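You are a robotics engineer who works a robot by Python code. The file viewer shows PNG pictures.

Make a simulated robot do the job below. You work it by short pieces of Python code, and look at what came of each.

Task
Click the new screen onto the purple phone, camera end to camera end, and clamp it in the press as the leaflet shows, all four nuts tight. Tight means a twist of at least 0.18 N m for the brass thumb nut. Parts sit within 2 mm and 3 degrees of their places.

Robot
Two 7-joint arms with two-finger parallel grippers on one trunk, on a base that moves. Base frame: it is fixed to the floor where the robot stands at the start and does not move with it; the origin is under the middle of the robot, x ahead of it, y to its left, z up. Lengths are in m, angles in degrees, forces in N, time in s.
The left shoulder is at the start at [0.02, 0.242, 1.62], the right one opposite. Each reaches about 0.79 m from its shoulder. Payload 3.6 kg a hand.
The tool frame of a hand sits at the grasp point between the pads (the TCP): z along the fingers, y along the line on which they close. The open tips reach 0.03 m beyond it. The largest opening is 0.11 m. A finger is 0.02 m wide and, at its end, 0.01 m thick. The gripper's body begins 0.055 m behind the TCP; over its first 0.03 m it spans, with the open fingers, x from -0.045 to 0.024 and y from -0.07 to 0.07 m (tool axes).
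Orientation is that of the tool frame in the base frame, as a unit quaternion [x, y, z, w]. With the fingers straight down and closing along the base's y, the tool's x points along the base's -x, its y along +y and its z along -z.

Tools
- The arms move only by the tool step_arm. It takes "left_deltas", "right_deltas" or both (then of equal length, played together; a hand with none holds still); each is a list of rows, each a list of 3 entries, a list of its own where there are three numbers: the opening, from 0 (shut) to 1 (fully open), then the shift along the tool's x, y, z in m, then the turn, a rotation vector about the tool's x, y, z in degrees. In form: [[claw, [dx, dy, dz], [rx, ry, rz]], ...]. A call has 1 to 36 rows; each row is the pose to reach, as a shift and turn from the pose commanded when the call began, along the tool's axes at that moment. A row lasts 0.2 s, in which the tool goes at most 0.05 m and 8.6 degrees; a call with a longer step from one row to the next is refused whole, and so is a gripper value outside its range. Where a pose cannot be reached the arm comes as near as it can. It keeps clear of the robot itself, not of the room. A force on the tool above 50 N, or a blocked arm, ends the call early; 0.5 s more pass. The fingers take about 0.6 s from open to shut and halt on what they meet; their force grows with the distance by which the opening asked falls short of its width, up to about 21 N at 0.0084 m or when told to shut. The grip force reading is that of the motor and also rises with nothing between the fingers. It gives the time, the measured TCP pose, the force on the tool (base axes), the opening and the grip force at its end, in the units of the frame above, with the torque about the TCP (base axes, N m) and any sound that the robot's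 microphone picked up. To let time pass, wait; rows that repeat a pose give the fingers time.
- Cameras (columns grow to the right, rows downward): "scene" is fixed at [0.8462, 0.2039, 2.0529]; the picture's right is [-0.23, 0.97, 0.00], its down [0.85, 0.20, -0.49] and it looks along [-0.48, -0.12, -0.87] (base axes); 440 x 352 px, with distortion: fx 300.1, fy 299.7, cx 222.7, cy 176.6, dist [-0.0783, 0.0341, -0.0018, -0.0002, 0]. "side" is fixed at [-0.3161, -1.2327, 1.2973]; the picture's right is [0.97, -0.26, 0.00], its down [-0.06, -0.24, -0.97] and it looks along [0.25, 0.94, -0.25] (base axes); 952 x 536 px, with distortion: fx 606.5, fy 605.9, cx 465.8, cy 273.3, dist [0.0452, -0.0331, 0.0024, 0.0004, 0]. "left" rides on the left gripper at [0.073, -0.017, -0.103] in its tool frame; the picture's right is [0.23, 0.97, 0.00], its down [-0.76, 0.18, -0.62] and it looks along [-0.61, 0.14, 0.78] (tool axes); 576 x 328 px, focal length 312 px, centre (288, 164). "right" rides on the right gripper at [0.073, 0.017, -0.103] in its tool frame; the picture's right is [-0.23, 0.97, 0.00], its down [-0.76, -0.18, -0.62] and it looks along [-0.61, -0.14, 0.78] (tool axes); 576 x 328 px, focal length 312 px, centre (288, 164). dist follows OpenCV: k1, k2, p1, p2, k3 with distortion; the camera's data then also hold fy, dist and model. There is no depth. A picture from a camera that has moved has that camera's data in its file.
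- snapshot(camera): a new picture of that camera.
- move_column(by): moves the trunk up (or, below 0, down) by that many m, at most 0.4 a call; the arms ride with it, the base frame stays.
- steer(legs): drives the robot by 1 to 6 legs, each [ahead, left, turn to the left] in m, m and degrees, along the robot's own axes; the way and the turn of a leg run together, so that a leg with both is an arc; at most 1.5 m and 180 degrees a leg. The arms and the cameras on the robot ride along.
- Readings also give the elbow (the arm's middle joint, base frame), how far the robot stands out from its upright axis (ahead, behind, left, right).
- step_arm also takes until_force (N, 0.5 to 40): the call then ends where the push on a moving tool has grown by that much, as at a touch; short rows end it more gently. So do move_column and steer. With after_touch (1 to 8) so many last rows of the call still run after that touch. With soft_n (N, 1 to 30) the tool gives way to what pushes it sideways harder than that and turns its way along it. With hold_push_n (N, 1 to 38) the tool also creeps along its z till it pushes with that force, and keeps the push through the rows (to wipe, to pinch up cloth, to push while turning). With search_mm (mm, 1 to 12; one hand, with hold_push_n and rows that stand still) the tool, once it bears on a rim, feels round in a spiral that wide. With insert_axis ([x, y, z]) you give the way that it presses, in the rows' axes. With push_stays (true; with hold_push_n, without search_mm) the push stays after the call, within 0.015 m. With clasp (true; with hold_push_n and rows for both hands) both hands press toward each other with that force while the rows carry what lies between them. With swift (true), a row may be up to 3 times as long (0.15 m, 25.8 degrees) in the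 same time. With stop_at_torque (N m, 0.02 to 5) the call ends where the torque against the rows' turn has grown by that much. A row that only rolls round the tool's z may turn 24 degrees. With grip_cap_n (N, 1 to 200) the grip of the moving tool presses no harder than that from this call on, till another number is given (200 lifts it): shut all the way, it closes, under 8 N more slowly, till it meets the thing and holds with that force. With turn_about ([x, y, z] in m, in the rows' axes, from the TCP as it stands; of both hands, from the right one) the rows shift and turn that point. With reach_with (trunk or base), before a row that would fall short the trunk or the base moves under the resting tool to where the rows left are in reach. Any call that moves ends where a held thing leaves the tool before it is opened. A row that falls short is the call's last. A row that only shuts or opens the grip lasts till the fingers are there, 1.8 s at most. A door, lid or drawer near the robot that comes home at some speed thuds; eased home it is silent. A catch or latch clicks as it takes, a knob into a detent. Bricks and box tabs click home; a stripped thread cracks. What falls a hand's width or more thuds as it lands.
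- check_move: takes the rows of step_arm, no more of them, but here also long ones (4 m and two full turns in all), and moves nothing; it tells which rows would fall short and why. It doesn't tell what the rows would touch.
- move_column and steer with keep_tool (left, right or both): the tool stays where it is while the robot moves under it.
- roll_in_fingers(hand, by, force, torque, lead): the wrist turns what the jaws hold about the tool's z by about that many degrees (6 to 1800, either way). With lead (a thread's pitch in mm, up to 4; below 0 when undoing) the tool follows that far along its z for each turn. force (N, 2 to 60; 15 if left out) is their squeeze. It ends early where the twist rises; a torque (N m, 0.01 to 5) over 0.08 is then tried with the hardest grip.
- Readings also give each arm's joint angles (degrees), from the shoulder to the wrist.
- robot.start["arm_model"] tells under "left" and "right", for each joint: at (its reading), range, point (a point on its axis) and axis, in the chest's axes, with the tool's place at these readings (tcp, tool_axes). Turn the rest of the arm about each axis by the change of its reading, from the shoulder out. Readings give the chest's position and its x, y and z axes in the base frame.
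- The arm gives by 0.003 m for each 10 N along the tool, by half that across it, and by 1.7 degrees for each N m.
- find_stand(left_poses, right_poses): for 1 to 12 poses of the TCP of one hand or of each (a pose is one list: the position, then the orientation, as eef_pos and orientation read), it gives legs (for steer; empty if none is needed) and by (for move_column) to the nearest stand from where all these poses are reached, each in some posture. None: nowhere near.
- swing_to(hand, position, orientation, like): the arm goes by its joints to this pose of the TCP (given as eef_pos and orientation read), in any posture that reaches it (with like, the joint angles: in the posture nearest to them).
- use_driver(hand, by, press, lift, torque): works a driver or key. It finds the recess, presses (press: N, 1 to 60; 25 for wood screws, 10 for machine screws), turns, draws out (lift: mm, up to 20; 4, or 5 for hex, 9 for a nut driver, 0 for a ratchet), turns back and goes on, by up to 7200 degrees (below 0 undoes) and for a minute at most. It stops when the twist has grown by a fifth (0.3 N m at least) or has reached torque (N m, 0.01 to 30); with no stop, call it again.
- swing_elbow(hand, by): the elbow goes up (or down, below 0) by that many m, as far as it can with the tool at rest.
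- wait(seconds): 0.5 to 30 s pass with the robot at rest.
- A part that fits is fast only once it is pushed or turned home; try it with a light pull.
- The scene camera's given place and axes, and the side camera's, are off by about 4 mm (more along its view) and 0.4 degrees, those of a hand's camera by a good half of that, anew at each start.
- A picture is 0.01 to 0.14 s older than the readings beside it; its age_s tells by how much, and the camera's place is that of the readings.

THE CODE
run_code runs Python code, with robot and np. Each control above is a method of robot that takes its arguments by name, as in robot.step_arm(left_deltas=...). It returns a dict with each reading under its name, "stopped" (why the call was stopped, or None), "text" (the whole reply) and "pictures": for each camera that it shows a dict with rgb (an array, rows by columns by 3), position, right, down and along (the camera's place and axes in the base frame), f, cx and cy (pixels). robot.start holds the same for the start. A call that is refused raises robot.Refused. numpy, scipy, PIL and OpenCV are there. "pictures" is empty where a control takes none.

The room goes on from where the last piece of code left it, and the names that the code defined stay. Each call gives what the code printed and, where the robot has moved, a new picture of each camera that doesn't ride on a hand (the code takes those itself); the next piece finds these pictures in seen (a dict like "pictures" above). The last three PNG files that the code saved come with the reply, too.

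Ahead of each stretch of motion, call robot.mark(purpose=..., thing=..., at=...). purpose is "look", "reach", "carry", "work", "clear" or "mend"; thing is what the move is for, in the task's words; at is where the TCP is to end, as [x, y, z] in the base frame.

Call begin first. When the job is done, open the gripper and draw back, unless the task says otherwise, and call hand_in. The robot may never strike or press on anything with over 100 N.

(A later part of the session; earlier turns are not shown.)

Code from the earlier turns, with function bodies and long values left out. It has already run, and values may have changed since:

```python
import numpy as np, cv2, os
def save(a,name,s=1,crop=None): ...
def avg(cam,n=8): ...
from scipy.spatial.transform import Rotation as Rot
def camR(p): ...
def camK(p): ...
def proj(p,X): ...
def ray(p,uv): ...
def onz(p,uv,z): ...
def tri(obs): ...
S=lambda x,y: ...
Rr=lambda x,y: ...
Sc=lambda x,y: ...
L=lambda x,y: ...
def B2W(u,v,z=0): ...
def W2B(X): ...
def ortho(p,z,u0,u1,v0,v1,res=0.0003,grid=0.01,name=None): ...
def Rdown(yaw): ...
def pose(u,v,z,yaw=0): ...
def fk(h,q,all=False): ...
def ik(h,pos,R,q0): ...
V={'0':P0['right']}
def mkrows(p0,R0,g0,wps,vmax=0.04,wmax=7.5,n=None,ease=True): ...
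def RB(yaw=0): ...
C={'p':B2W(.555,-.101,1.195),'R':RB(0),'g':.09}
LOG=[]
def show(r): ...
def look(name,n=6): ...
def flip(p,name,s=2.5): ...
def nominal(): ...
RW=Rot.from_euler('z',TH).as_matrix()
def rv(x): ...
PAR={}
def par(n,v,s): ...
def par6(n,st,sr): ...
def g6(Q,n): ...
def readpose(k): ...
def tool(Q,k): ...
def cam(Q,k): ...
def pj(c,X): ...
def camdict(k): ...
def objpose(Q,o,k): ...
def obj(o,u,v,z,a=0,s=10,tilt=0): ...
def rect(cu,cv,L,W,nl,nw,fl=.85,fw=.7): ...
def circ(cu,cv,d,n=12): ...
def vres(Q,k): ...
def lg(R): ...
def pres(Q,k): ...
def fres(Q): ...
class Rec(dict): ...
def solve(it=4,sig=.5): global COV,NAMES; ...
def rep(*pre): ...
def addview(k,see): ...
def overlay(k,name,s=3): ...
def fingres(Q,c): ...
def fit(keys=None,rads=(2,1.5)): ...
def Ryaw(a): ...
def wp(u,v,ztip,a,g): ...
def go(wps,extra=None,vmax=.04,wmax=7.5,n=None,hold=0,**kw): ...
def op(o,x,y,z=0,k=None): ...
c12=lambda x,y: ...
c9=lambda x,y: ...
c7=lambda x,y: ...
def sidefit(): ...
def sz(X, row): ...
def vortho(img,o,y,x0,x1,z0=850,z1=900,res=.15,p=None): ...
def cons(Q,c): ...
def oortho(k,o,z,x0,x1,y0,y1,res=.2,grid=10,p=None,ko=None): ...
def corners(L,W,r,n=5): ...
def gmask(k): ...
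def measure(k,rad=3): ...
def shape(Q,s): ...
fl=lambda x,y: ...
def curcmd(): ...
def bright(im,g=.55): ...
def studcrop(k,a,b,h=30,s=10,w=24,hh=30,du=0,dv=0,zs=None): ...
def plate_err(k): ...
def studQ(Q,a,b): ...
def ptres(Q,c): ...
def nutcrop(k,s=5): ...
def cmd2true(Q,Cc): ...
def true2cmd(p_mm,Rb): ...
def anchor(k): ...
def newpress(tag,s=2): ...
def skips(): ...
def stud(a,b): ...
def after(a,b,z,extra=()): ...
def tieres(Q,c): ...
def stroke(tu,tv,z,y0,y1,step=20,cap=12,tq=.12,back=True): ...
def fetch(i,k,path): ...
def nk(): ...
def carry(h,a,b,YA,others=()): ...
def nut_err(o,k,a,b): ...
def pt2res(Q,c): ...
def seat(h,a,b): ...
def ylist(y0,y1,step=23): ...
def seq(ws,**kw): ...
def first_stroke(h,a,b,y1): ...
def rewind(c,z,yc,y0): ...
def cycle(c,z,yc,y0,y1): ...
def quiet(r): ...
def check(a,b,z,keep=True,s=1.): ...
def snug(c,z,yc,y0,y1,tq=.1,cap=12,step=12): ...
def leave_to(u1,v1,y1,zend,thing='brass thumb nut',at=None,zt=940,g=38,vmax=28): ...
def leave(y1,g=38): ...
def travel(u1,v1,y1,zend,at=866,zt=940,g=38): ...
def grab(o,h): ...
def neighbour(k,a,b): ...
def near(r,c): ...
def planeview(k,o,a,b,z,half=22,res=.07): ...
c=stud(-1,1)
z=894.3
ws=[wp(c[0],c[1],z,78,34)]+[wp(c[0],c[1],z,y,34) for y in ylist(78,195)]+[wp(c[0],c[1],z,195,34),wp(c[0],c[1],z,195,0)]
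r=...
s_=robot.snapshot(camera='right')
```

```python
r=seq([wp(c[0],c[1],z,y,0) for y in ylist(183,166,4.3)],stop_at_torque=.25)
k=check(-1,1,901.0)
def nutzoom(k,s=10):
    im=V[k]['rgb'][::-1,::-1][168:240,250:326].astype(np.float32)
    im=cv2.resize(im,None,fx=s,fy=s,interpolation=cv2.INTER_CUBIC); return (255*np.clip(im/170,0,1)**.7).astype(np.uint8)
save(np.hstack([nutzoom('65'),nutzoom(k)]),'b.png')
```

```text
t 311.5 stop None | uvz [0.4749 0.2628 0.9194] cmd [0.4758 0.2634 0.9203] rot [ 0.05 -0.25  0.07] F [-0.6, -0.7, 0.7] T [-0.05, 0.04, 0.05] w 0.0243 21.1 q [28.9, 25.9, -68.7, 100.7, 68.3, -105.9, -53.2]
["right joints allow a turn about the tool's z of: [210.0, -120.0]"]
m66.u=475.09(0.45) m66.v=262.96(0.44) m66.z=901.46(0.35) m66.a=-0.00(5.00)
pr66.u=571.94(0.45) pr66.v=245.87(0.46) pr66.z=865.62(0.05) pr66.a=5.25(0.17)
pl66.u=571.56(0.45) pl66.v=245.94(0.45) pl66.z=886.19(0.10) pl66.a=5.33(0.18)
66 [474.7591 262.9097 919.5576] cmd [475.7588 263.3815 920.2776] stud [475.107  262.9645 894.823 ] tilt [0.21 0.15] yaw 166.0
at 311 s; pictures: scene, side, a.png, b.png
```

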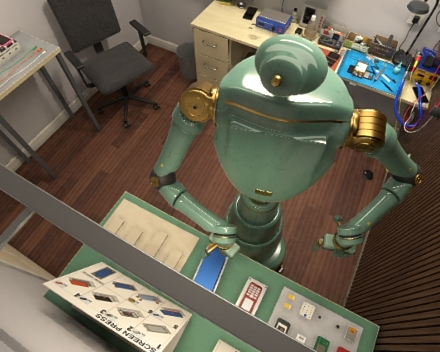

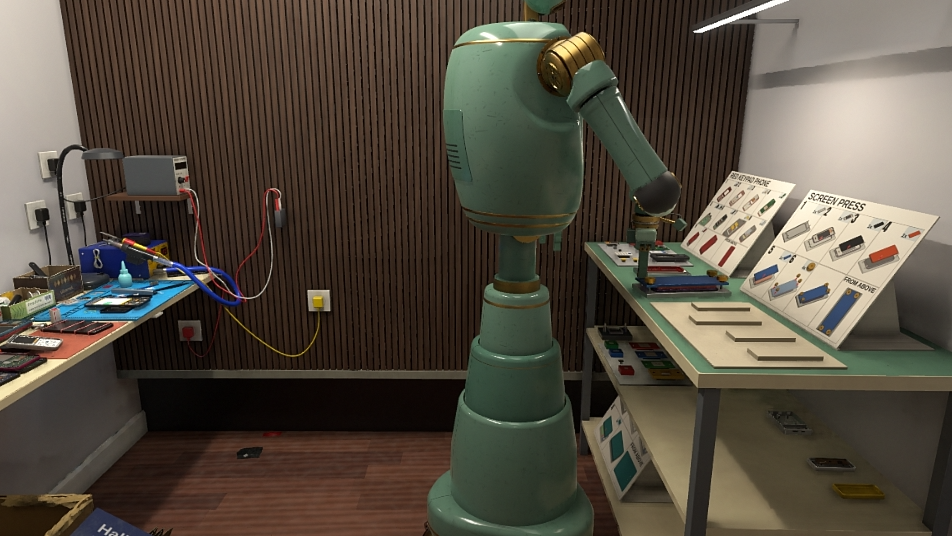

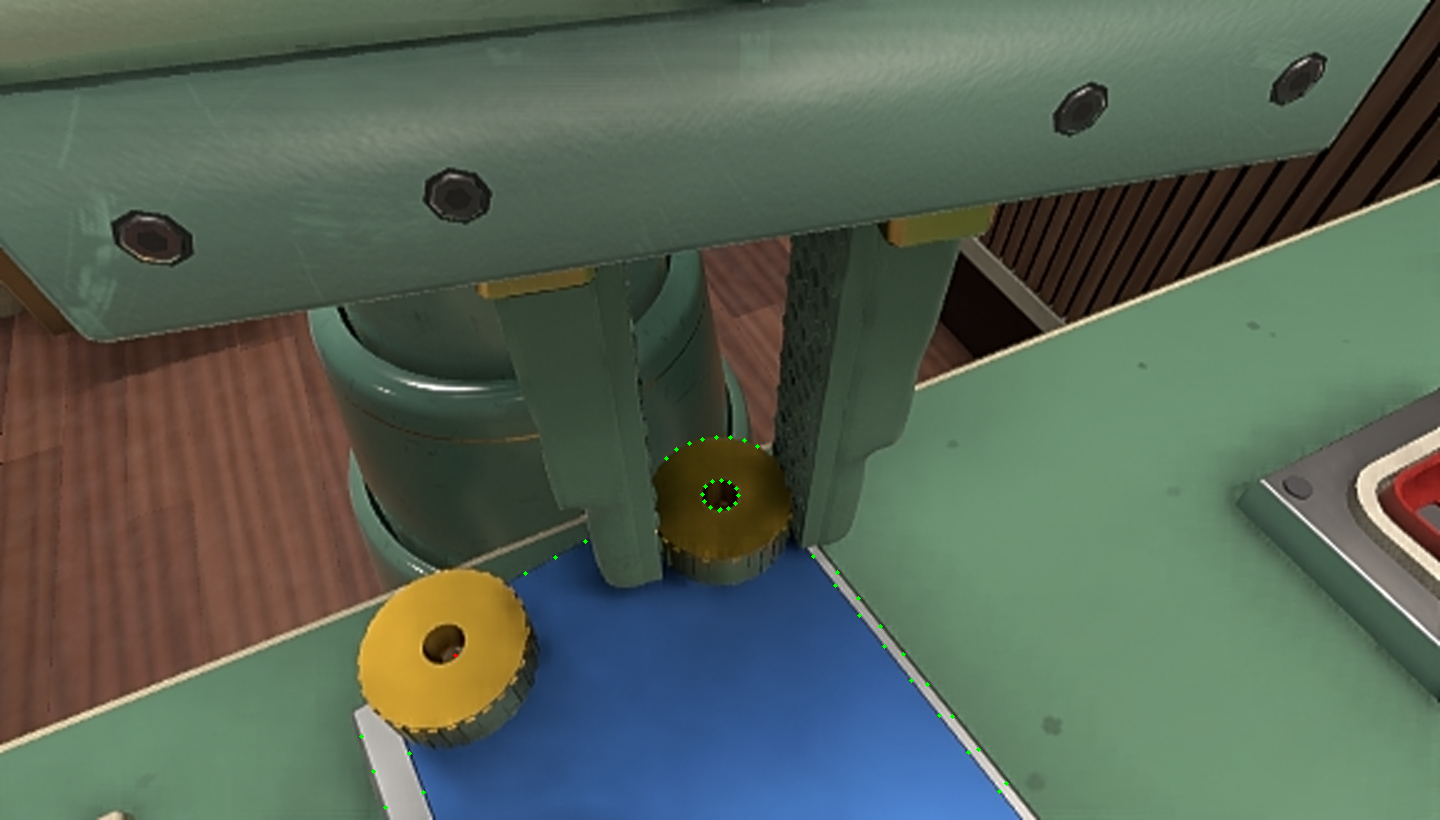

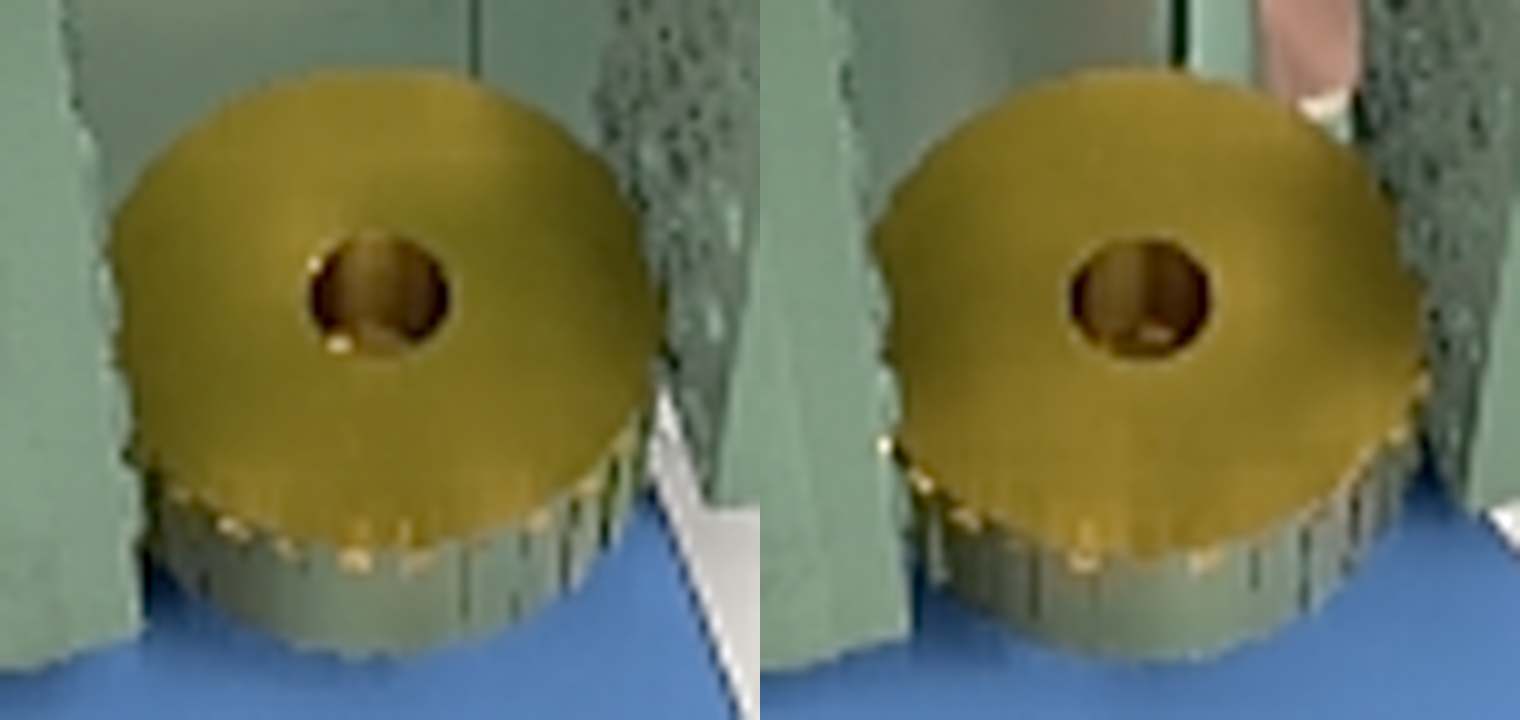

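```python
r=seq([wp(c[0],c[1],z,y,0) for y in ylist(166,121,7.5)],stop_at_torque=.21)
k=check(-1,1,901.0)
if r['stopped']: anchor(k)
save(np.hstack([nutzoom('66'),nutzoom(k)]),'b.png')
```

```text
t 312.5 stop stopped in row 4 (right hand): the torque grew by the amount asked; the commanded pose is now the measured one | uvz [0.4749 0.263  0.9193] cmd [0.4757 0.2634 0.9204] rot [-0.05 -0.26 32.09] F [-0.9, 0.6, 1.4] T [0.03, -0.03, -0.17] w 0.0237 20.9 q [27.7, 25.4, -67.1, 100.7, 67.9, -107.1, -40.9]
["right joints allow a turn about the tool's z of: [200.0, -140.0]", 'stopped in row 4 (right hand): the torque grew by the amount asked; the commanded pose is now the measured one']
m67.u=475.09(0.47) m67.v=262.61(0.47) m67.z=901.75(0.38) m67.a=0.00(5.00)
pr67.u=571.93(0.46) pr67.v=245.63(0.47) pr67.z=865.64(0.05) pr67.a=5.33(0.15)
pl67.u=571.52(0.47) pl67.v=245.92(0.46) pl67.z=886.24(0.10) pl67.a=5.38(0.17)
67 [474.3748 263.0752 919.1035] cmd [475.7551 263.3772 920.2978] stud [475.0787 262.5847 894.8405] tilt [0.19 0.1 ] yaw 153.2
at 312 s; pictures: scene, side, a.png, b.png
```

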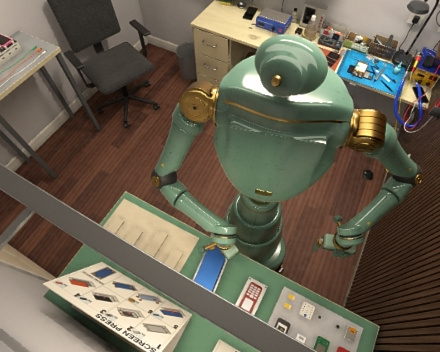

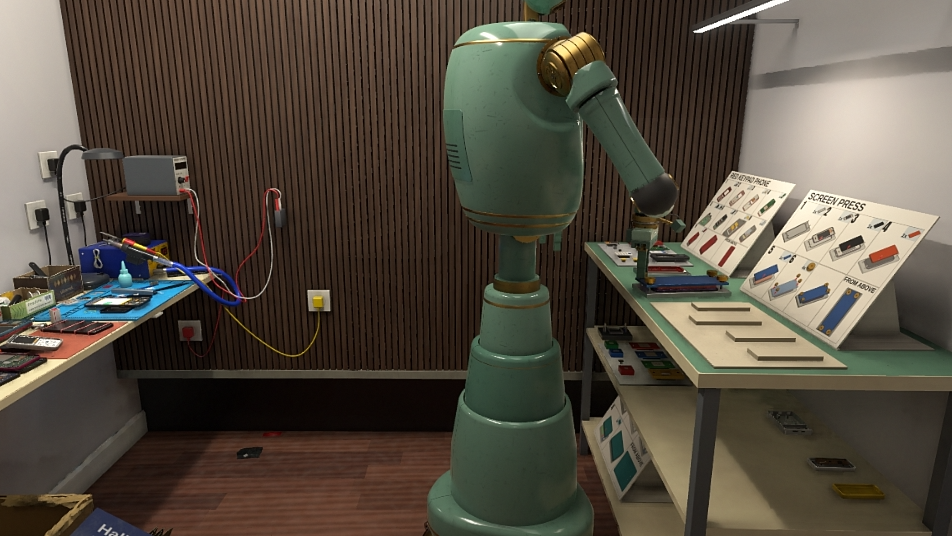

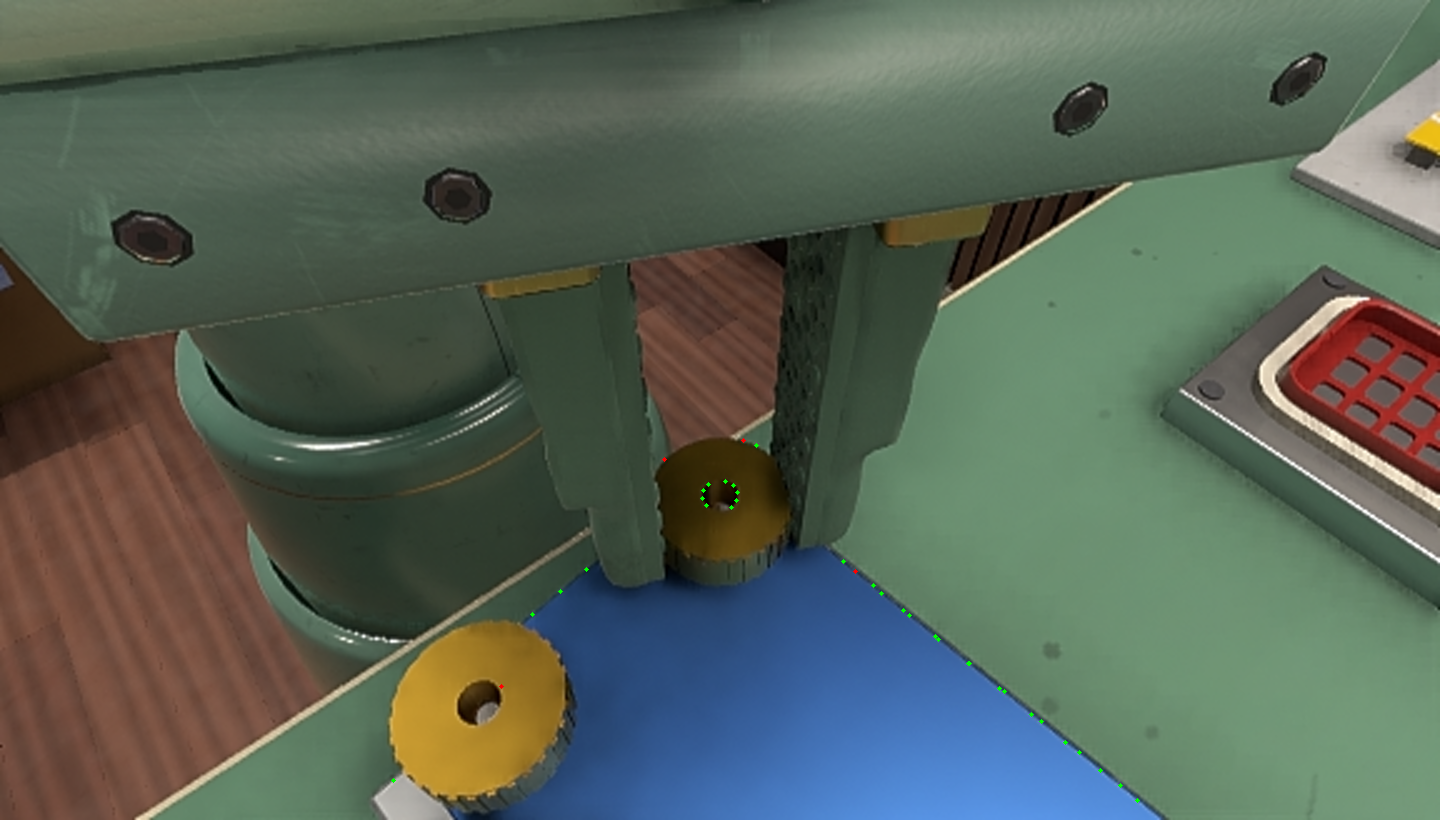

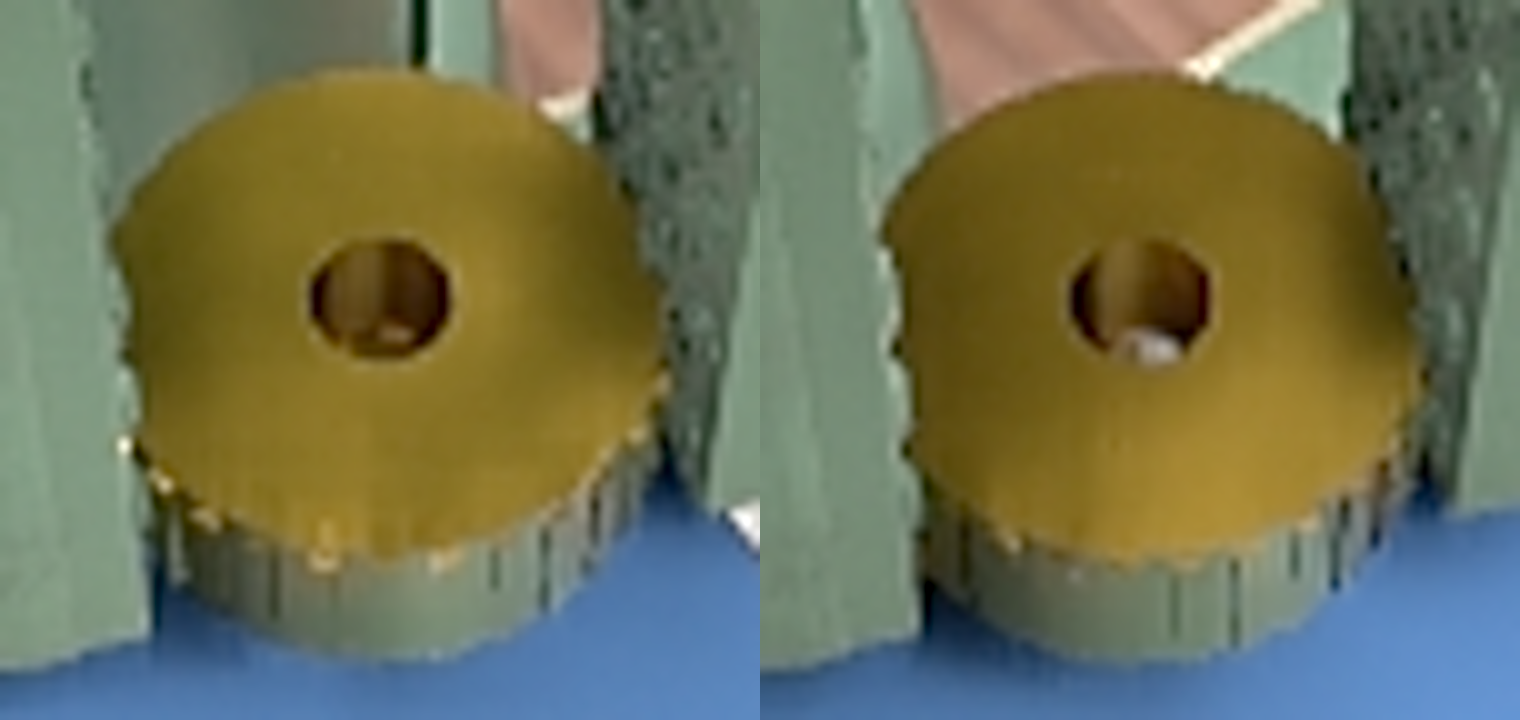

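```python
u_,v_,z_,y_=curcmd(); print(u_,v_,z_,y_,C['g'])
def roll(deg,step=4,**kw):
    n=int(np.ceil(abs(deg)/step)); rows=[[0,[0,0,0],[0,0,deg*(i+1)/n]] for i in range(n)]
    r=robot.step_arm(right_deltas=rows,**kw); C['R']=C['R']*Rot.from_rotvec([0,0,np.radians(deg)]); C['g']=0; show(r); return r
r=roll(12)
k=check(-1,1,901.0)
save(np.hstack([nutzoom('67'),nutzoom(k)]),'b.png')
```

```text
474.3748351664499 263.0751916531909 893.1035455756555 153.1568639829959 0.0237
t 313.4 stop None | uvz [0.4748 0.2631 0.9193] cmd [0.4744 0.2631 0.9191] rot [-0.11  0.1   0.94] F [2.4, 0.8, 0.2] T [0.0, 0.01, 0.29] w 0.0237 20.8 q [26.3, 24.9, -65.4, 100.8, 67.3, -108.1, -30.2]
["right joints allow a turn about the tool's z of: [190.0, -150.0]"]
m68.u=474.47(0.46) m68.v=262.54(0.50) m68.z=900.31(0.42) m68.a=0.00(5.00)
pr68.u=571.39(0.47) pr68.v=245.91(0.47) pr68.z=865.67(0.05) pr68.a=5.52(0.16)
pl68.u=571.24(0.46) pl68.v=245.49(0.46) pl68.z=886.16(0.10) pl68.a=5.60(0.16)
68 [474.3452 262.403  919.3226] cmd [474.3745 263.0757 919.1095] stud [474.4775 262.5457 894.868 ] tilt [ 0.21 -0.  ] yaw 142.1
at 313 s; pictures: scene, side, a.png, b.png
```

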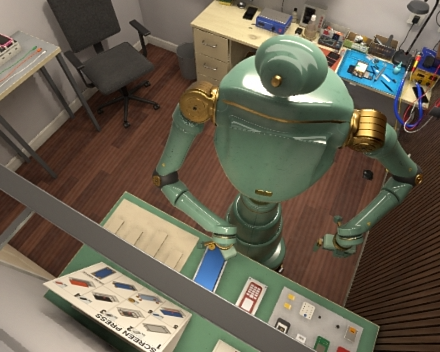

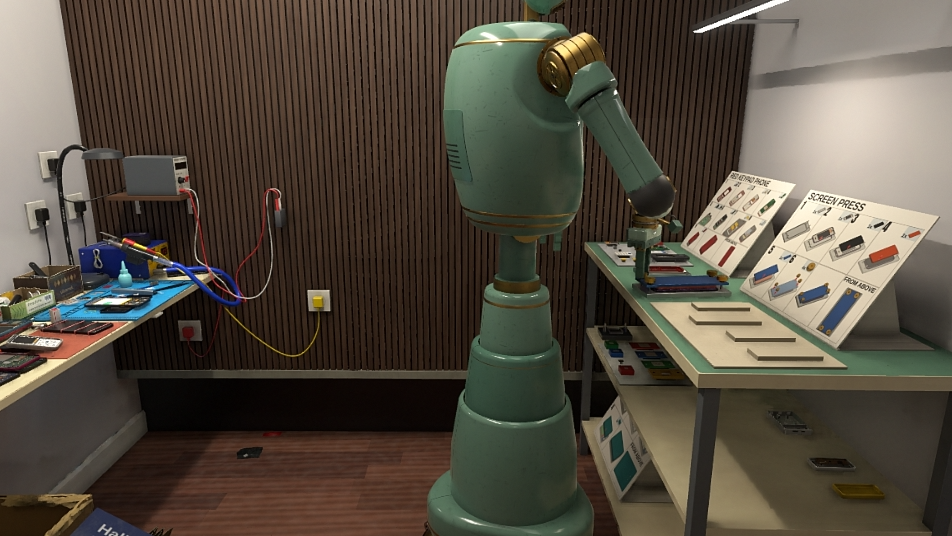

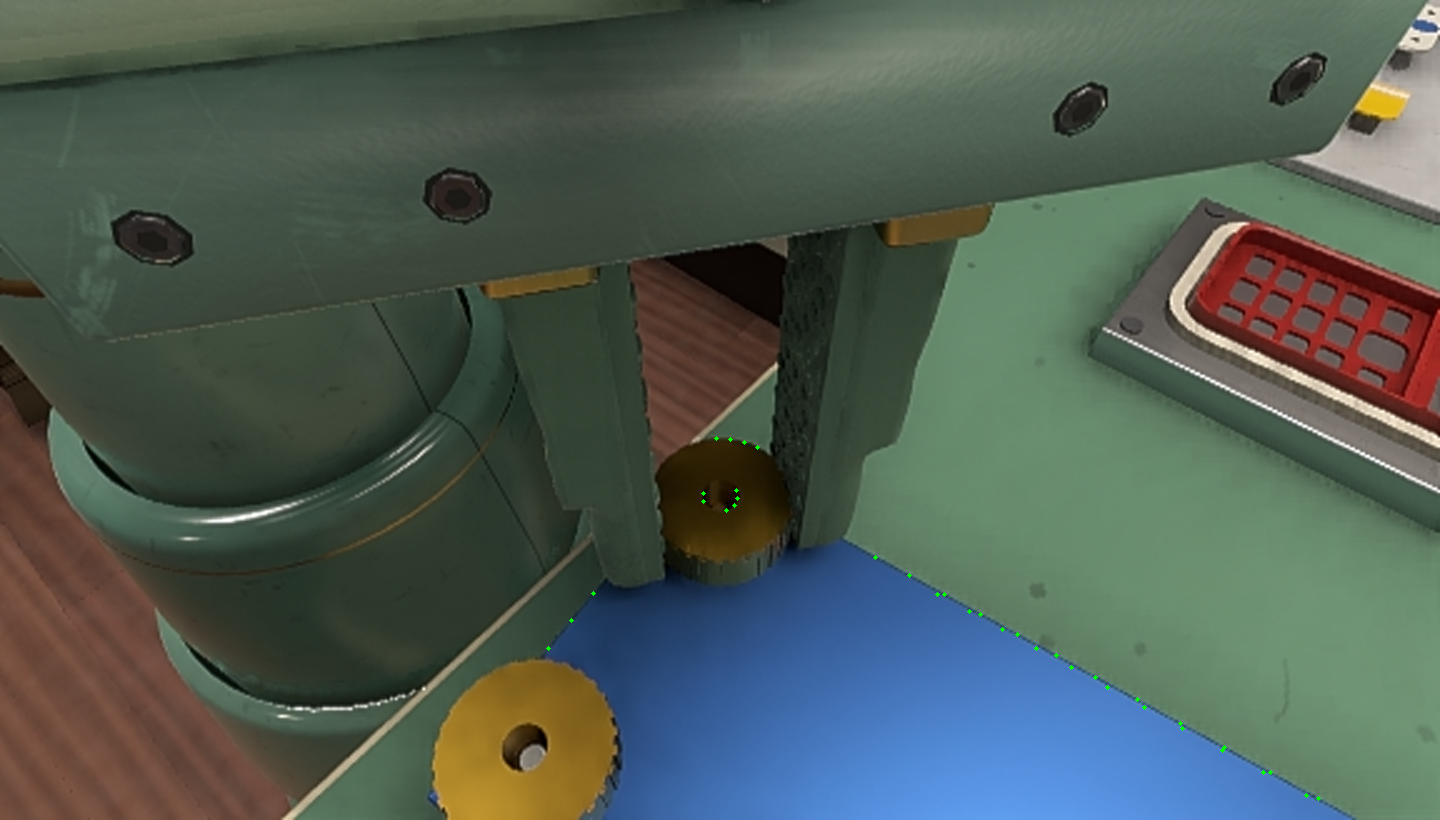

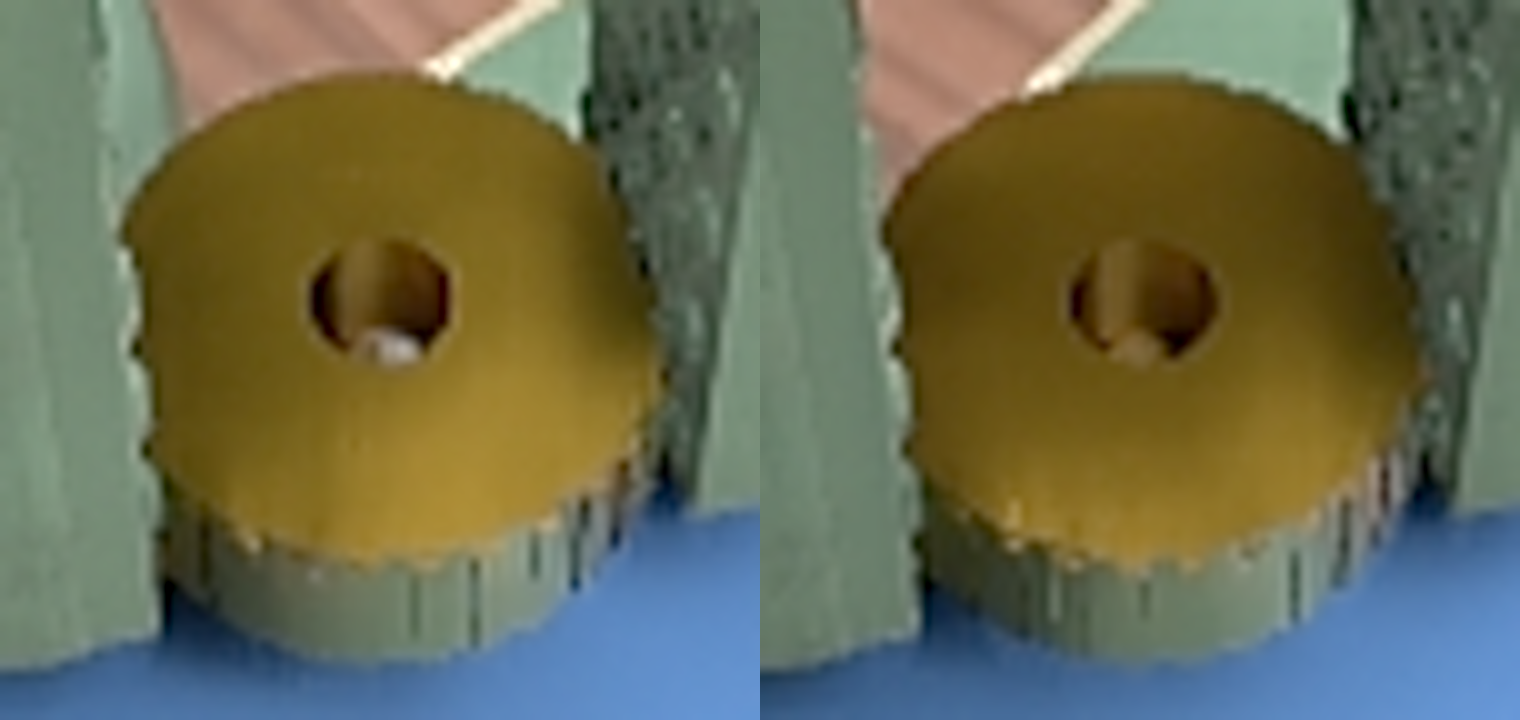

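```python
for Cc,r_ in LOG:
    if r_['t']>150:
        p=W2B(r_['right_eef_pos'])*1000; R=RW.T@Rot.from_quat(r_['right_orientation']).as_matrix()
        if p[2]<930 and p[2]>915: print(r_['t'],p.round(1),round(np.degrees(np.arctan2(-R[1,0],-R[0,0])),1),r_['right_grip_width'],r_['right_grip_force'],r_['right_torque'][2],r_['right_joint angles'])
```

```text
151.8 [665.5 281.  922.1] -60.1 0.0246 12.1 -0.01 [36.3, -0.7, -25.6, 53.6, 46.4, -104.2, 128.1]
158.5 [665.  282.1 921.1] -60.1 0.0252 12.9 0.02 [37.0, 0.3, -28.2, 53.4, 48.6, -103.7, 129.1]
165.2 [665.2 281.6 920.6] -60.3 0.0236 11.1 0.01 [36.7, 0.2, -27.5, 53.7, 48.0, -103.7, 129.0]
172.0 [665.3 280.8 920.3] -60.4 0.0248 12.6 0.01 [36.9, 0.0, -27.4, 53.0, 48.1, -103.5, 128.8]
176.4 [665.8 280.5 920.2] -165.1 0.0253 12.3 -0.06 [48.2, 11.0, -62.3, 52.5, 73.8, -91.5, -117.2]
182.0 [666.3 279.8 920.5] -60.0 0.0237 11.4 0.09 [37.4, 0.8, -29.3, 52.9, 49.4, -103.0, 129.1]
195.8 [669.4 229.1 924. ] 179.7 0.0238 21.1 -0.02 [40.1, 15.6, -47.2, 61.1, 67.8, -99.6, -105.3]
198.7 [668.3 228.7 923.3] -59.8 0.0232 20.8 0.0 [30.2, -6.8, -0.9, 60.8, 29.5, -109.2, 113.4]
205.4 [670.3 229.4 922.5] -60.3 0.0251 13.0 -0.01 [30.1, -6.4, -1.6, 60.8, 30.1, -109.2, 114.3]
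212.4 [670.2 229.8 921.6] -60.3 0.0251 12.1 -0.01 [30.3, -6.1, -2.0, 60.5, 30.7, -109.3, 114.7]
219.1 [670.1 229.8 921.1] -60.1 0.0237 12.7 0.06 [30.2, -6.3, -1.7, 60.4, 30.2, -108.9, 114.1]
226.0 [671.  228.  920.3] -60.5 0.0249 12.3 0.01 [30.3, -5.6, -2.7, 60.1, 31.1, -108.8, 115.0]
230.9 [670.3 229.9 919.7] -164.8 0.0253 12.3 -0.05 [40.8, 16.0, -49.3, 60.3, 68.5, -98.0, -120.7]
235.7 [668.  229.9 919.7] -60.1 0.0246 10.9 0.03 [30.2, -4.5, -5.0, 60.5, 33.5, -108.9, 116.1]
242.6 [ 480.9 -222.6  915.9] 90.0 0.0364 0.0 -0.01 [-24.7, 37.4, 27.7, 87.7, 73.4, -96.8, -69.6]
251.8 [475.1 262.7 925.3] -119.9 0.0251 21.1 -0.03 [14.5, 17.4, -48.4, 101.4, 61.9, -119.3, -135.3]
254.1 [475.4 264.4 923.9] 70.3 0.0252 21.0 0.08 [-0.5, -3.2, -23.2, 101.5, 40.6, -125.6, 10.9]
260.0 [475.2 263.5 922.7] 69.7 0.0252 12.5 -0.01 [-0.3, -2.4, -23.9, 101.3, 41.2, -125.3, 12.0]
266.1 [475.1 263.3 921.7] 69.7 0.0243 12.1 -0.02 [0.3, -1.2, -25.2, 101.2, 42.5, -125.4, 13.7]
271.6 [476.  262.3 920.9] 69.9 0.0234 11.8 0.01 [0.7, -0.7, -25.9, 101.0, 43.1, -125.8, 14.5]
277.4 [475.9 262.3 920.9] 69.7 0.0234 13.0 0.03 [1.0, 0.2, -26.7, 101.2, 44.2, -125.8, 15.7]
283.0 [476.1 262.6 920.5] 70.1 0.0234 12.2 -0.05 [1.4, 0.5, -27.1, 100.8, 44.8, -126.0, 16.0]
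288.6 [475.1 261.9 921.6] 69.6 0.0234 12.0 -0.02 [1.7, 1.5, -27.8, 100.9, 45.6, -125.5, 16.9]
294.2 [475.1 261.9 921.1] 69.7 0.0234 12.3 0.04 [2.4, 2.3, -28.9, 100.6, 46.6, -125.6, 18.1]
298.0 [476.  263.7 921.1] -99.9 0.0247 12.0 0.04 [29.5, 25.7, -69.1, 100.5, 69.2, -106.8, -146.6]
299.6 [476.5 263.7 920.9] -140.6 0.0235 12.4 -0.06 [24.6, 23.8, -62.7, 100.5, 67.0, -110.4, -108.5]
306.0 [476.3 263.3 921.5] 69.9 0.0378 0.1 -0.01 [15.4, 18.1, -50.0, 100.7, 62.1, -118.1, 35.2]
308.8 [475.1 262.9 919.6] -165.1 0.0247 20.8 0.03 [32.8, 27.1, -73.8, 100.8, 69.7, -102.9, -80.2]
310.4 [475.3 262.8 919.3] -176.6 0.0251 20.9 0.2 [30.7, 26.6, -71.1, 101.0, 68.7, -104.3, -69.6]
311.5 [474.9 262.8 919.4] 166.1 0.0243 21.1 0.05 [28.9, 25.9, -68.7, 100.7, 68.3, -105.9, -53.2]
312.5 [474.9 263.  919.3] 153.1 0.0237 20.9 -0.17 [27.7, 25.4, -67.1, 100.7, 67.9, -107.1, -40.9]
313.4 [474.8 263.1 919.3] 142.1 0.0237 20.8 0.29 [26.3, 24.9, -65.4, 100.8, 67.3, -108.1, -30.2]
at 313 s; pictures: none, as the robot has not moved
```

```python
r=leave(155)
c=stud(1,-1); print(c)
if r['stopped'] is None:
    r=travel(669.3,228.5,155,894.8,at=894.5)
k=check(1,-1,901.0)
```

```text
t 314.6 stop None | uvz [0.4761 0.2642 0.9436] cmd [0.4744 0.2631 0.944 ] rot [0.05 0.1  0.63] F [-0.2, -0.3, 0.3] T [-0.02, -0.01, -0.03] w 0.0384 0.1 q [28.6, 25.9, -65.8, 104.8, 72.4, -113.0, -31.4]
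["right joints allow a turn about the tool's z of: [210.0, -140.0]"]
[668.3004 229.2763 894.868 ]
t 317.4 stop None | uvz [0.6718 0.2295 0.9213] cmd [0.6693 0.2285 0.9208] rot [-0.11  0.04  0.66] F [-0.5, 0.1, 0.2] T [-0.01, 0.01, -0.03] w 0.0384 0.1 q [44.0, 18.1, -56.3, 60.2, 73.2, -94.9, -79.8]
["right joints allow a turn about the tool's z of: [280.0, -90.0]"]
m69.u=668.94(0.40) m69.v=228.54(0.22) m69.z=901.08(0.32) m69.a=0.00(5.00)
pr69.u=572.05(0.40) pr69.v=245.44(0.18) pr69.z=865.64(0.05) pr69.a=5.35(0.10)
pl69.u=571.73(0.46) pl69.v=245.46(0.29) pl69.z=886.20(0.10) pl69.a=5.36(0.17)
69 [670.5459 228.9051 921.767 ] cmd [669.3005 228.4994 920.8   ] stud [668.9266 228.524  894.8378] tilt [-0.03 -0.04] yaw 155.6
at 317 s; pictures: scene, side, a.png, b.png
```

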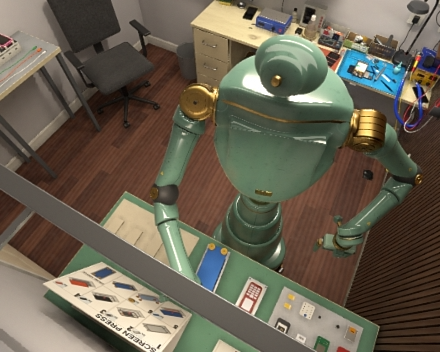

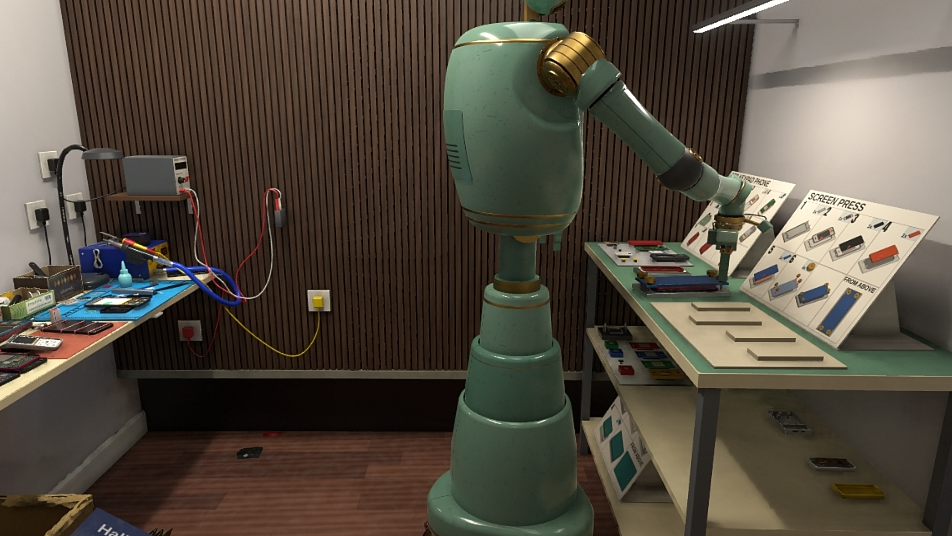

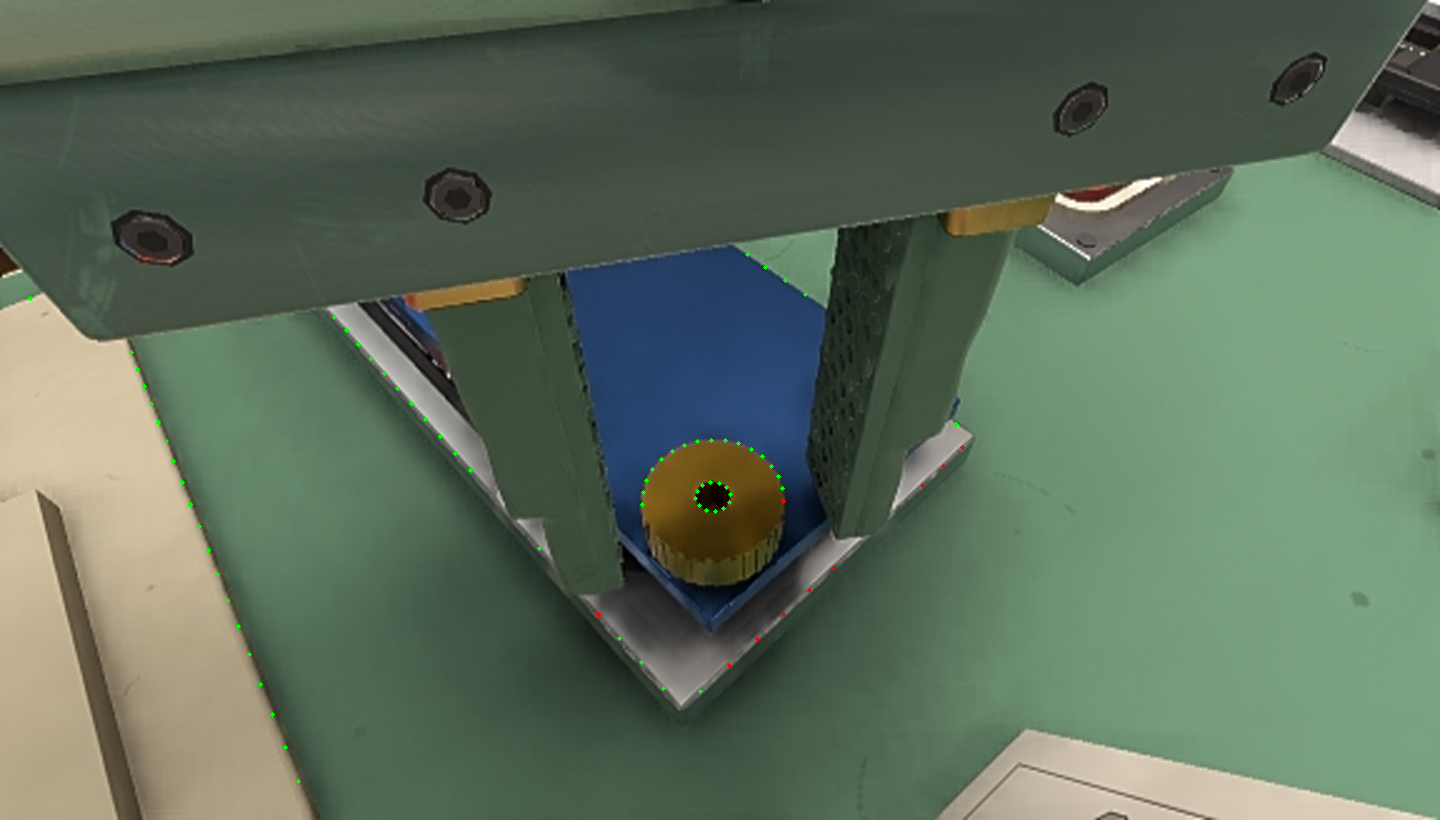

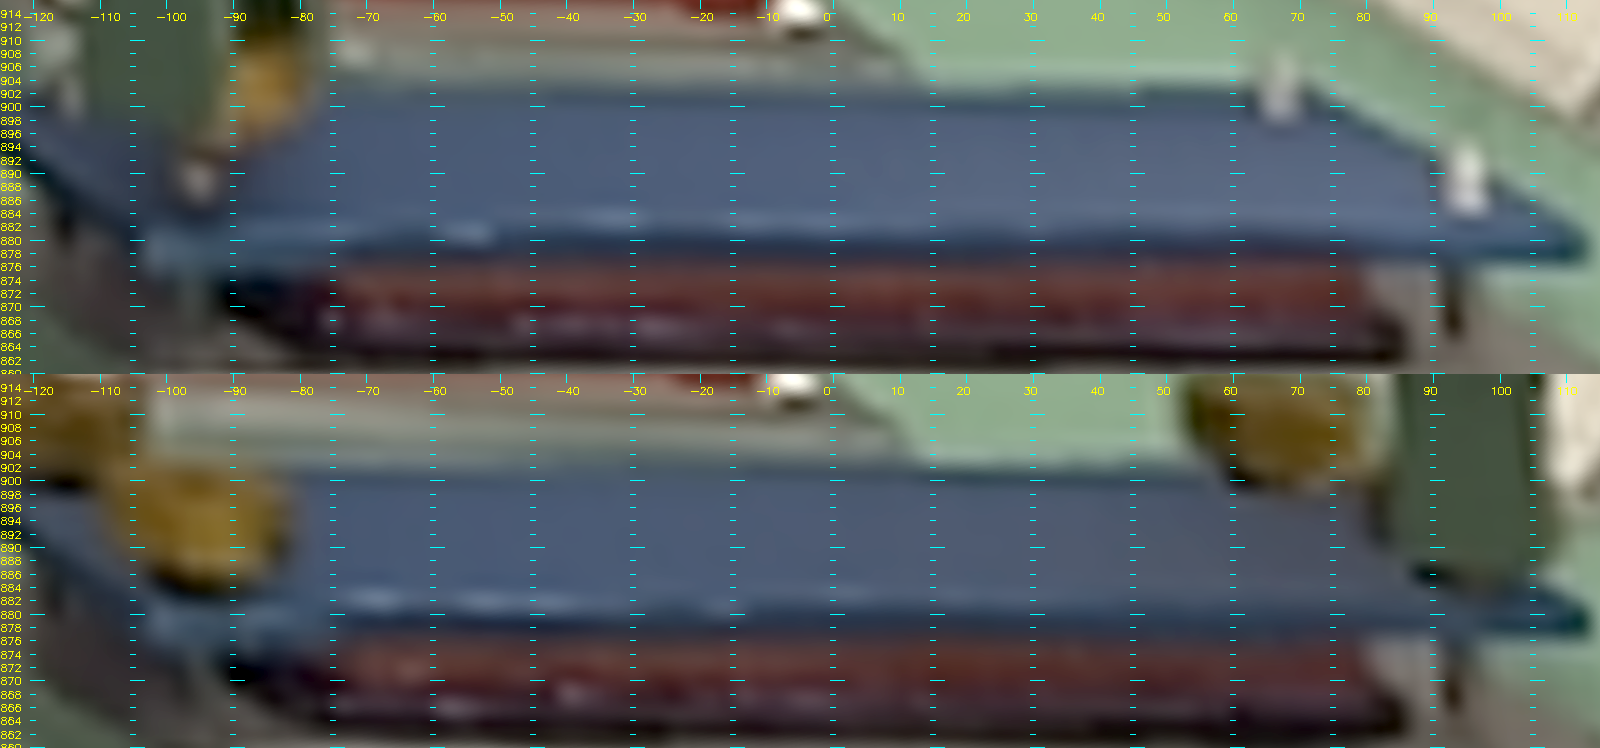

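```python
c=np.array([668.5,228.4]); z=894.0
robot.mark(purpose='work',thing='brass thumb nut',at=wp(c[0],c[1],z,120,0)[0].tolist())
r=seq([wp(c[0],c[1],z,155,32),wp(c[0],c[1],z,155,0)]+[wp(c[0],c[1],z,y,0) for y in ylist(155,123,8)])
k=check(1,-1,901.0)
```

```text
t 319.3 stop None | uvz [0.6693 0.2278 0.9204] cmd [0.6685 0.2284 0.92  ] rot [-0.12  0.23  1.24] F [-0.3, -2.6, 1.2] T [-0.09, -0.06, 0.31] w 0.0236 20.6 q [42.4, 17.2, -53.1, 60.2, 71.1, -96.4, -49.0]
["right joints allow a turn about the tool's z of: [250.0, -120.0]"]
m70.u=668.81(0.43) m70.v=228.33(0.30) m70.z=901.44(0.33) m70.a=0.01(5.00)
pr70.u=572.04(0.44) pr70.v=245.51(0.25) pr70.z=865.65(0.05) pr70.a=5.20(0.10)
pl70.u=571.75(0.49) pl70.v=245.58(0.35) pl70.z=886.22(0.10) pl70.a=5.22(0.17)
70 [669.0789 227.9703 920.3035] cmd [668.5003 228.397  919.9977] stud [668.8576 228.3378 894.8524] tilt [-0.08 -0.22] yaw 124.3
at 319 s; pictures: scene, side, a.png, b.png
```

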